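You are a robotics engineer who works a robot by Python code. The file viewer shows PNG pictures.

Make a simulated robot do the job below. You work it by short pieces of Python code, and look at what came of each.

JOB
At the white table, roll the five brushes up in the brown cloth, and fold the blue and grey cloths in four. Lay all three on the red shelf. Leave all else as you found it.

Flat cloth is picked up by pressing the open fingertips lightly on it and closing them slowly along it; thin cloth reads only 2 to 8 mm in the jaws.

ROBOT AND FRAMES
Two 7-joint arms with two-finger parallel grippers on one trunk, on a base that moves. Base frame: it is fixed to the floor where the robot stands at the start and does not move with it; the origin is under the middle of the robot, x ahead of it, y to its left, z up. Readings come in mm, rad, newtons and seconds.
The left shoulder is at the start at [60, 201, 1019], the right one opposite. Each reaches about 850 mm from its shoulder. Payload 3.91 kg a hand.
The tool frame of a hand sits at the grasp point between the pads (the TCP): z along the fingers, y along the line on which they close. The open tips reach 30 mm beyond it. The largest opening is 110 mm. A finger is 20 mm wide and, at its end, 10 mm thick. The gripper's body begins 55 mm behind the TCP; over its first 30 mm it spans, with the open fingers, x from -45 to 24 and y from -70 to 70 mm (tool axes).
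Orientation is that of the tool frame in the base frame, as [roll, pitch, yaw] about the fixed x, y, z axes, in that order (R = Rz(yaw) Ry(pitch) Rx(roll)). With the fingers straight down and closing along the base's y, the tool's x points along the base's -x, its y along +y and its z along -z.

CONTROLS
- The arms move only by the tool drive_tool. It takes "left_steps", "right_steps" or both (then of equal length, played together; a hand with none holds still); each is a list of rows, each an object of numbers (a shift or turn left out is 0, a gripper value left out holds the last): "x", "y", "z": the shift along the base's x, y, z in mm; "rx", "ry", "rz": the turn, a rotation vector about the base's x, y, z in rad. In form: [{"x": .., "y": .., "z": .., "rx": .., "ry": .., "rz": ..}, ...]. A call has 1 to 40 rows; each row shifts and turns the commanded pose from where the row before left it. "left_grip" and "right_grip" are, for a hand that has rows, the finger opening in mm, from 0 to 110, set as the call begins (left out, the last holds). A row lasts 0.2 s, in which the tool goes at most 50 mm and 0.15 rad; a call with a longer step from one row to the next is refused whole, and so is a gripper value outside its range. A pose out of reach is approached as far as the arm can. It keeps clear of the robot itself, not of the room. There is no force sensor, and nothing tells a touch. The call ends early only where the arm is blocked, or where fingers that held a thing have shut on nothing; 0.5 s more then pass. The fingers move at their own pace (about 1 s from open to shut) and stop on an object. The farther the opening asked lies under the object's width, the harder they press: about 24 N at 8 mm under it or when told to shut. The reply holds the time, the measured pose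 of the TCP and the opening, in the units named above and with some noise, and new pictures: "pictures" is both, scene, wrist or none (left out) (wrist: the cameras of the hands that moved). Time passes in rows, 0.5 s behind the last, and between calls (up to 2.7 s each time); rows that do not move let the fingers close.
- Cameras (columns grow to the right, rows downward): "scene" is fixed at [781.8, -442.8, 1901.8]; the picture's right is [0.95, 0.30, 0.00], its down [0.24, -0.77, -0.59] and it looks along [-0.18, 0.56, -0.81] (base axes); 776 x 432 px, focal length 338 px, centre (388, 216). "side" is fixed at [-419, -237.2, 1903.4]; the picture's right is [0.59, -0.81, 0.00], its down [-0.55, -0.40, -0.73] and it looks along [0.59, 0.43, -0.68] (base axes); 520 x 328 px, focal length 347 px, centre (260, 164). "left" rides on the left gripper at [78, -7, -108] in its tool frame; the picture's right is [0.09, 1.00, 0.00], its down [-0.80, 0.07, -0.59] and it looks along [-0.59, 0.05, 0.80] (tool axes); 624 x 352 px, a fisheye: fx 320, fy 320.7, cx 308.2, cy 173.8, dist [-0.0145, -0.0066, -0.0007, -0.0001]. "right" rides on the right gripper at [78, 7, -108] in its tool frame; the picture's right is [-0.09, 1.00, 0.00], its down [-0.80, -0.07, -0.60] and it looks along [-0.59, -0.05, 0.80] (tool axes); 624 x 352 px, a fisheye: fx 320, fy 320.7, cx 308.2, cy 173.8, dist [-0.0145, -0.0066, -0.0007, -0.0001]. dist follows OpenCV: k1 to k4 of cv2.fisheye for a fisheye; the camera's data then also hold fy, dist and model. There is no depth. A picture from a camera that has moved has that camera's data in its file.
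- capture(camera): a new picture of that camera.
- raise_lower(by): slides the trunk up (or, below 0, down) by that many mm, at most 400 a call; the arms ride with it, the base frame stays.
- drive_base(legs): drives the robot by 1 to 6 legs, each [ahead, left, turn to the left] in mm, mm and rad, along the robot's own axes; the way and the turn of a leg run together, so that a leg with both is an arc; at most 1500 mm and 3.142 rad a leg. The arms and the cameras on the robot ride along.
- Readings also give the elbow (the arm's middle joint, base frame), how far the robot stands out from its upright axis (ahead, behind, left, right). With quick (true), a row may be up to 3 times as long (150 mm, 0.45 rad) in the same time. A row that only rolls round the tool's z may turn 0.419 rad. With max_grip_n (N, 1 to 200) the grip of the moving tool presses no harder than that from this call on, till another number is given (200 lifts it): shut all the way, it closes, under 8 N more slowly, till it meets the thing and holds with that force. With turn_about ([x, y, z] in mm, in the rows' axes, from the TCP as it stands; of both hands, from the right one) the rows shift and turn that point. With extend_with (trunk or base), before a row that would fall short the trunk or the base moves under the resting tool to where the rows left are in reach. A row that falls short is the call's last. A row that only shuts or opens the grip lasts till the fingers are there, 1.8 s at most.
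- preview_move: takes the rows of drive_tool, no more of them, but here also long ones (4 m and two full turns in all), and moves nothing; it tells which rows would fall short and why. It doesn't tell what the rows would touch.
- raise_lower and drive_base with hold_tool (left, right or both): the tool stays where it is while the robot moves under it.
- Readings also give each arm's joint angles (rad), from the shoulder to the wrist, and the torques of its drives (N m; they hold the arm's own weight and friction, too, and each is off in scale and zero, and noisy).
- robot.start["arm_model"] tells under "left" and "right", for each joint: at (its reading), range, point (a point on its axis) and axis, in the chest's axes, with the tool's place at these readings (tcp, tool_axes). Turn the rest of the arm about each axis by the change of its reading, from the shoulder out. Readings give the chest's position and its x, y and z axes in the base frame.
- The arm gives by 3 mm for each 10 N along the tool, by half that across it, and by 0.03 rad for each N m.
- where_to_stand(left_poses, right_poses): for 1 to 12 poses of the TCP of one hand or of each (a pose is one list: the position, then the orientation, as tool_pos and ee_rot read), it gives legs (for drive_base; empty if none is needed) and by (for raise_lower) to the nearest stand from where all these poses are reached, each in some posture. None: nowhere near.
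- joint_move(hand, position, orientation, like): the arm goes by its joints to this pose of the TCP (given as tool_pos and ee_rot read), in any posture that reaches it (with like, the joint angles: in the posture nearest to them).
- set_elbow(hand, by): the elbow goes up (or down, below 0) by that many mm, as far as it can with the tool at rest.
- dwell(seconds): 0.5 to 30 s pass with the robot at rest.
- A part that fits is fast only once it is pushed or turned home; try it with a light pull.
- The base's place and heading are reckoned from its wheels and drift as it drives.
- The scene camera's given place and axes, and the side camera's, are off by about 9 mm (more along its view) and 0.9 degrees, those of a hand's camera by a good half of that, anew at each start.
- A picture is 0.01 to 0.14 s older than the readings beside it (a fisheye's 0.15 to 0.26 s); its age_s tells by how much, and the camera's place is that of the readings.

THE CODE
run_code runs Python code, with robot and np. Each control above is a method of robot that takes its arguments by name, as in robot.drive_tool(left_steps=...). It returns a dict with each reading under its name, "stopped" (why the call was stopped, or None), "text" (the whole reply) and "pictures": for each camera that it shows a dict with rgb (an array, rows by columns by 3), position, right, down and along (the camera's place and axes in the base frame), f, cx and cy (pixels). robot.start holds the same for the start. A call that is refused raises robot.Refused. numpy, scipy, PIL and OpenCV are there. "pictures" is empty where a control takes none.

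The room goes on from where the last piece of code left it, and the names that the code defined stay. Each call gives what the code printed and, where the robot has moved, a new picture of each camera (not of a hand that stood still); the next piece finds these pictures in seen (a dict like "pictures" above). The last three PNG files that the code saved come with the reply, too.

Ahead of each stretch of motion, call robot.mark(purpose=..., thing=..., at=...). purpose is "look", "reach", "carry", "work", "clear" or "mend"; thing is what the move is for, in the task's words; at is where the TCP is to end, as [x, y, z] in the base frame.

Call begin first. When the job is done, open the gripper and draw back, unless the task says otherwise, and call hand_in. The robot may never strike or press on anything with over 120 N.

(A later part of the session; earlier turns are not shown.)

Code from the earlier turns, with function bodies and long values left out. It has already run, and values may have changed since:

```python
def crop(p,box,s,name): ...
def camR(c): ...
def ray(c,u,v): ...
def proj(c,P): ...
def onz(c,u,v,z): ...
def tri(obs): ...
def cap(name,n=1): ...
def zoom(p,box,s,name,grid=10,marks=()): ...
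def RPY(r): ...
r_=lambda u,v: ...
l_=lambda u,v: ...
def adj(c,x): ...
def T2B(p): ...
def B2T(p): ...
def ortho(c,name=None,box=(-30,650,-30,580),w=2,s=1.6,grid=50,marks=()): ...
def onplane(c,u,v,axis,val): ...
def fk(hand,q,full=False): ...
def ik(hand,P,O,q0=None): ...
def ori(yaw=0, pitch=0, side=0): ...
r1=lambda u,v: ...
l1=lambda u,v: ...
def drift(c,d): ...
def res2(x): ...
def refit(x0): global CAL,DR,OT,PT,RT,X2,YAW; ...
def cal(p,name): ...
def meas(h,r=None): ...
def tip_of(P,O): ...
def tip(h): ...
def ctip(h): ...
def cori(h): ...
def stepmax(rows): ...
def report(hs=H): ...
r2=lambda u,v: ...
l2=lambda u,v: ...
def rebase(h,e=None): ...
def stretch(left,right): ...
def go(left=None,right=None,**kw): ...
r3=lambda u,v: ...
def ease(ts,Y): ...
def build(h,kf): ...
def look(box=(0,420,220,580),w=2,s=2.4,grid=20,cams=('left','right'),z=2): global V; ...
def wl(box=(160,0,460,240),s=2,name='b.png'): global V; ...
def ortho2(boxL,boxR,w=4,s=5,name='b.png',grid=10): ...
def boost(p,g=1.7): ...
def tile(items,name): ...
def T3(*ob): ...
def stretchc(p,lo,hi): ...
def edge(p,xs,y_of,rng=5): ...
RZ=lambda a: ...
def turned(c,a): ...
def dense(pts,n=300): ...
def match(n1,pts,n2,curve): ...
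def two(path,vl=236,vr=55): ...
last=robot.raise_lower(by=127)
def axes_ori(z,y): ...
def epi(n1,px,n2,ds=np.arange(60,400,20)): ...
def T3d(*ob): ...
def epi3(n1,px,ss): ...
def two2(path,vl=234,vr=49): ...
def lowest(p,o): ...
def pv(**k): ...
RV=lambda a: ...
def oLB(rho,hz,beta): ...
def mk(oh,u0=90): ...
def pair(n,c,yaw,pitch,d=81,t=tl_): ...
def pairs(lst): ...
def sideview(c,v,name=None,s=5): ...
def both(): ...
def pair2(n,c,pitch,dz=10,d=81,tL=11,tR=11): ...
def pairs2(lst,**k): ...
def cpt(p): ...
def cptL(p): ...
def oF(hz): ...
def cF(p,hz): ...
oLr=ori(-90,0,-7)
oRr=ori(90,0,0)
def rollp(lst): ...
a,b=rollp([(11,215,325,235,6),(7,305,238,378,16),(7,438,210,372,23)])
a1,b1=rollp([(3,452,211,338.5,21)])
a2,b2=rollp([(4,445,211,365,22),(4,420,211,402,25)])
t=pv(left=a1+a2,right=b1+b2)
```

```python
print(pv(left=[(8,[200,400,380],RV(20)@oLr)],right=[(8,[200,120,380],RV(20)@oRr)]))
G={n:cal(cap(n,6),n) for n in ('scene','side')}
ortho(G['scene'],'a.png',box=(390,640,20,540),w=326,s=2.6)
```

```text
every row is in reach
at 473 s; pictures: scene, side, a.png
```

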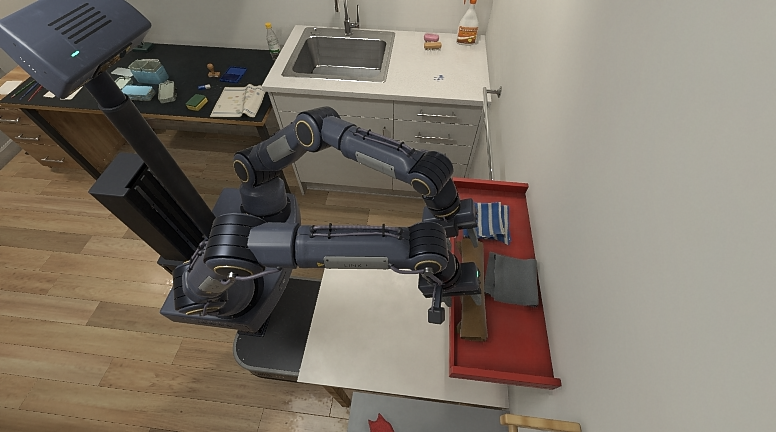

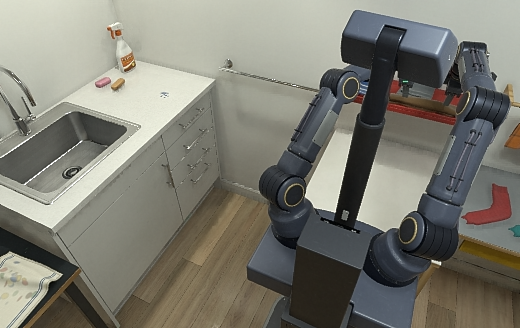

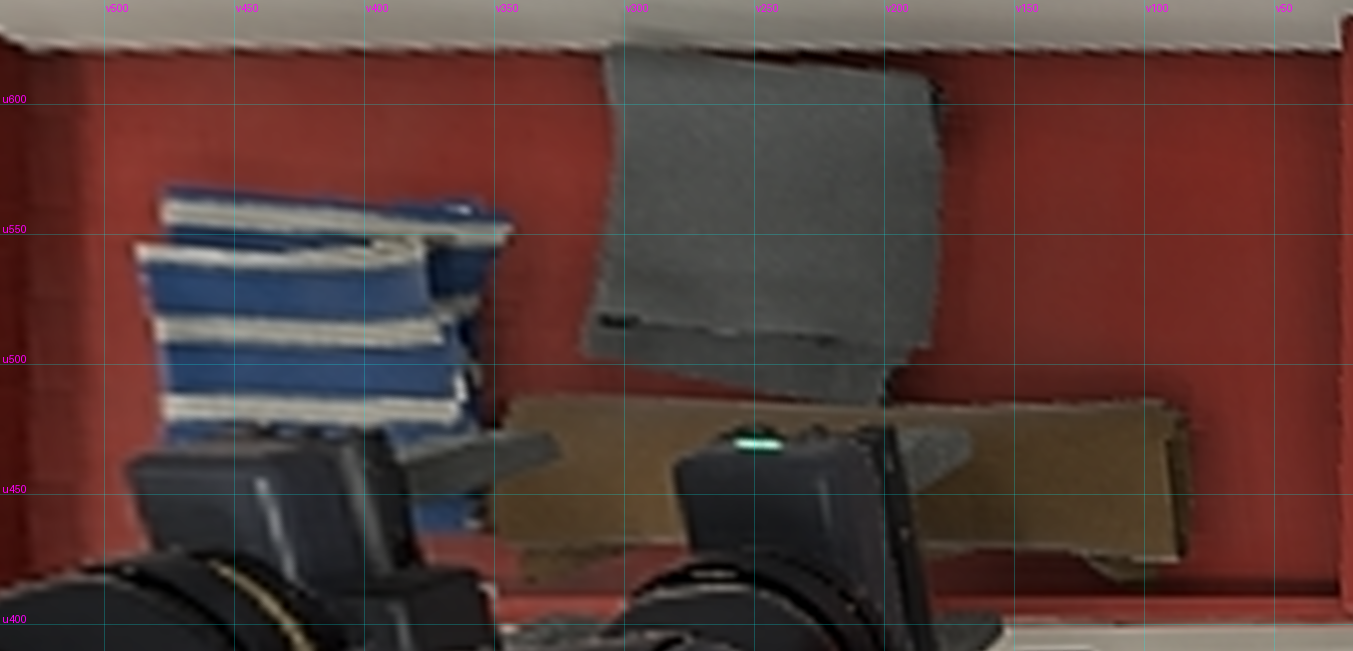

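```python
r=go(left=[(8,[200,400,385],RV(20)@oLr)],right=[(8,[200,120,385],RV(20)@oRr)],mark=('clear','brown cloth roll','right'))
G={n:cal(cap(n,6),n) for n in ('scene','side')}
ortho(G['scene'],'a.png',box=(390,640,20,540),w=326,s=2.6)
```

```text
t 475.2 stopped None
  left tip [201.65 398.99 384.52] err [ 1.48 -0.94 -0.55] rot err [-0.14 -0.34 -0.03] w 52.5
  right tip [200.67 120.33 384.97] err [ 0.57  0.39 -0.06] rot err [-0.11 -0.2  -0.03] w 52.2
at 475 s; pictures: scene, right, left, side, a.png
```

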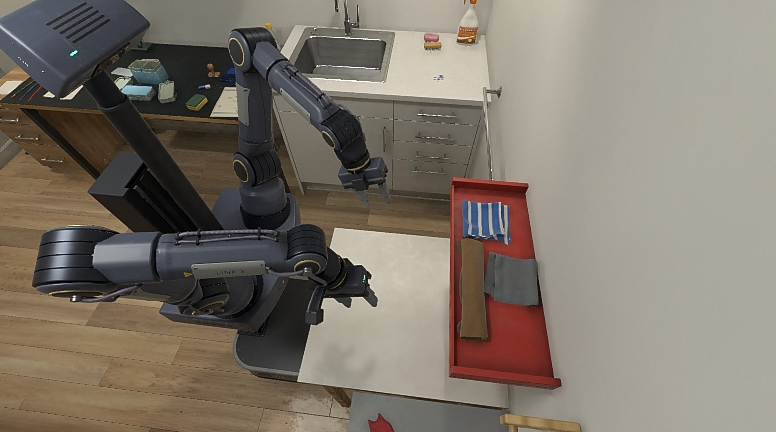

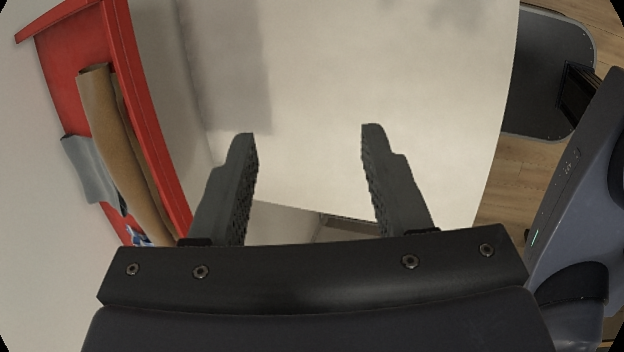

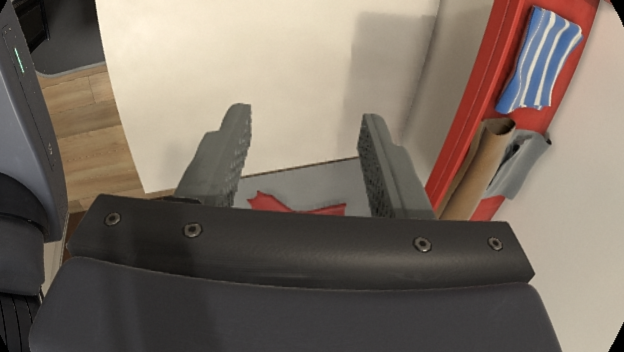

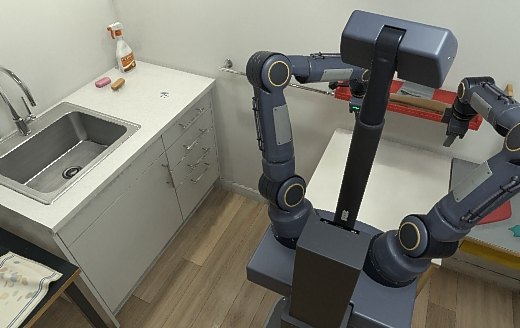

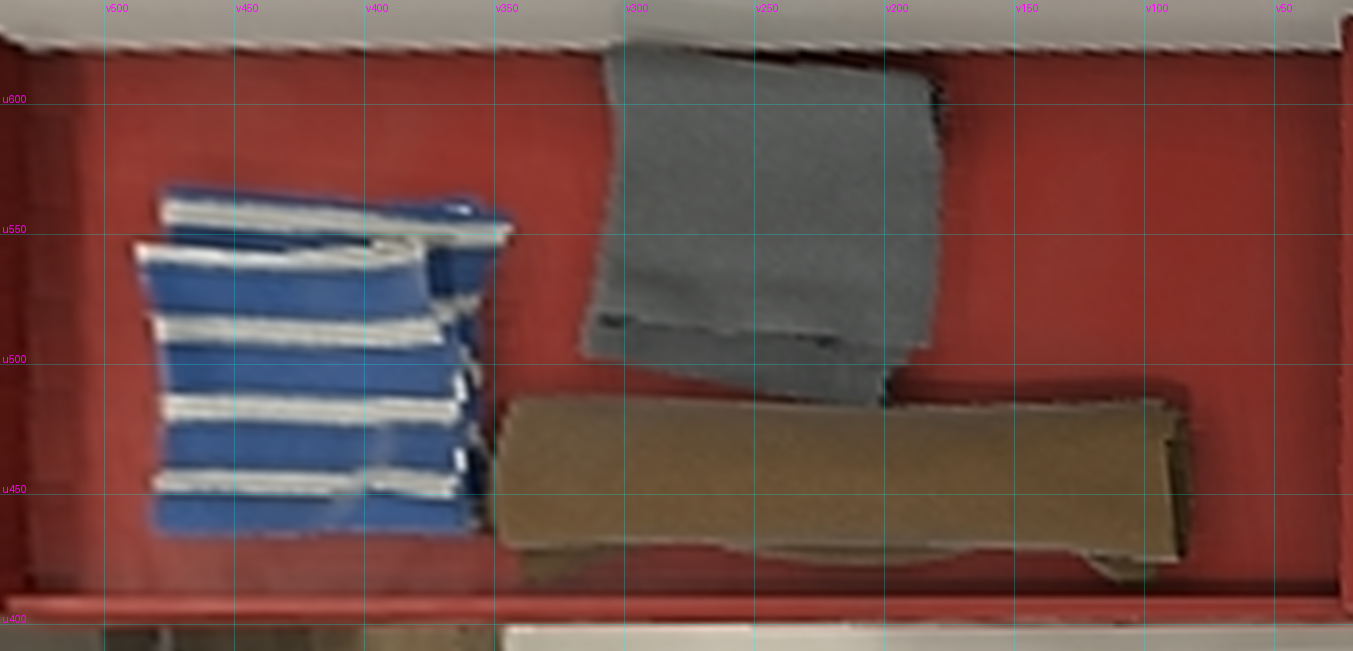

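```python
from PIL import Image
import numpy as np
def avg(n,k=6):
    ims=[robot.capture(camera=n)['pictures'][n]['rgb'].astype(float) for _ in range(k)]
    return np.mean(ims,0).astype(np.uint8)
L=avg('left');R=avg('right');S=avg('scene')
Image.fromarray(L[0:240,420:620]).resize((900,1080),Image.BICUBIC).save('l.png')
Image.fromarray(R[20:260,20:220]).resize((900,1080),Image.BICUBIC).save('r.png')
Image.fromarray(S[165:420,280:580]).resize((1200,1020),Image.BICUBIC).save('s.png')
```

```text
at 475 s; pictures: l.png, r.png, s.png
```

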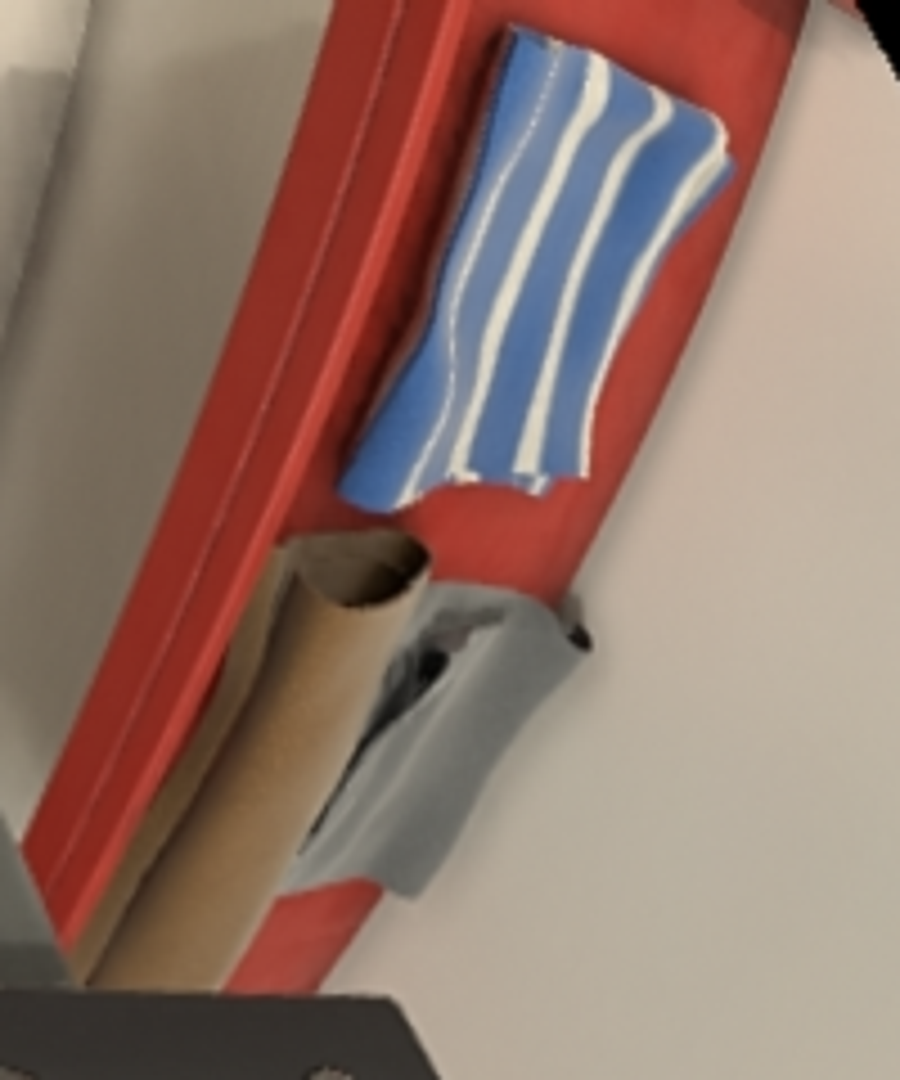

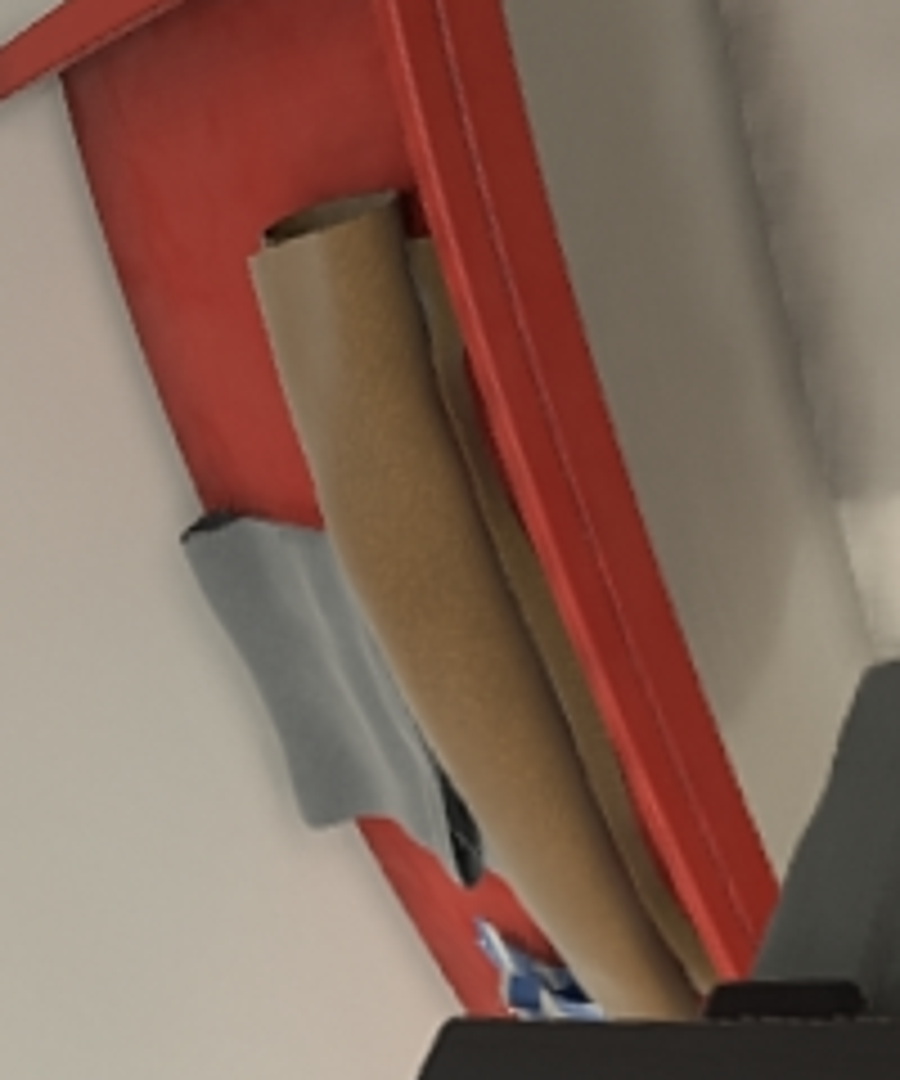

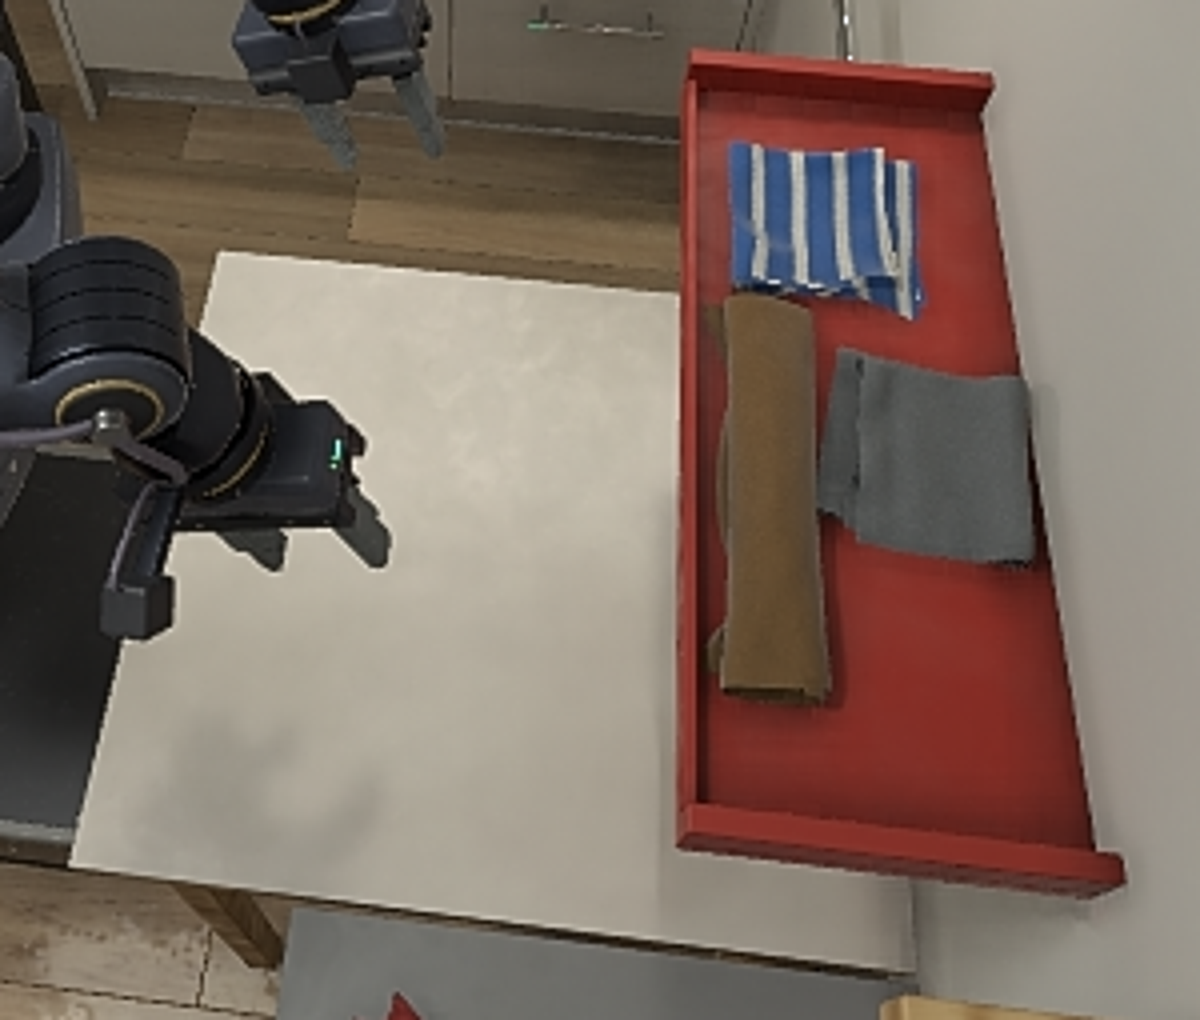

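Request:
hand_in()

```text
Handed in.
```

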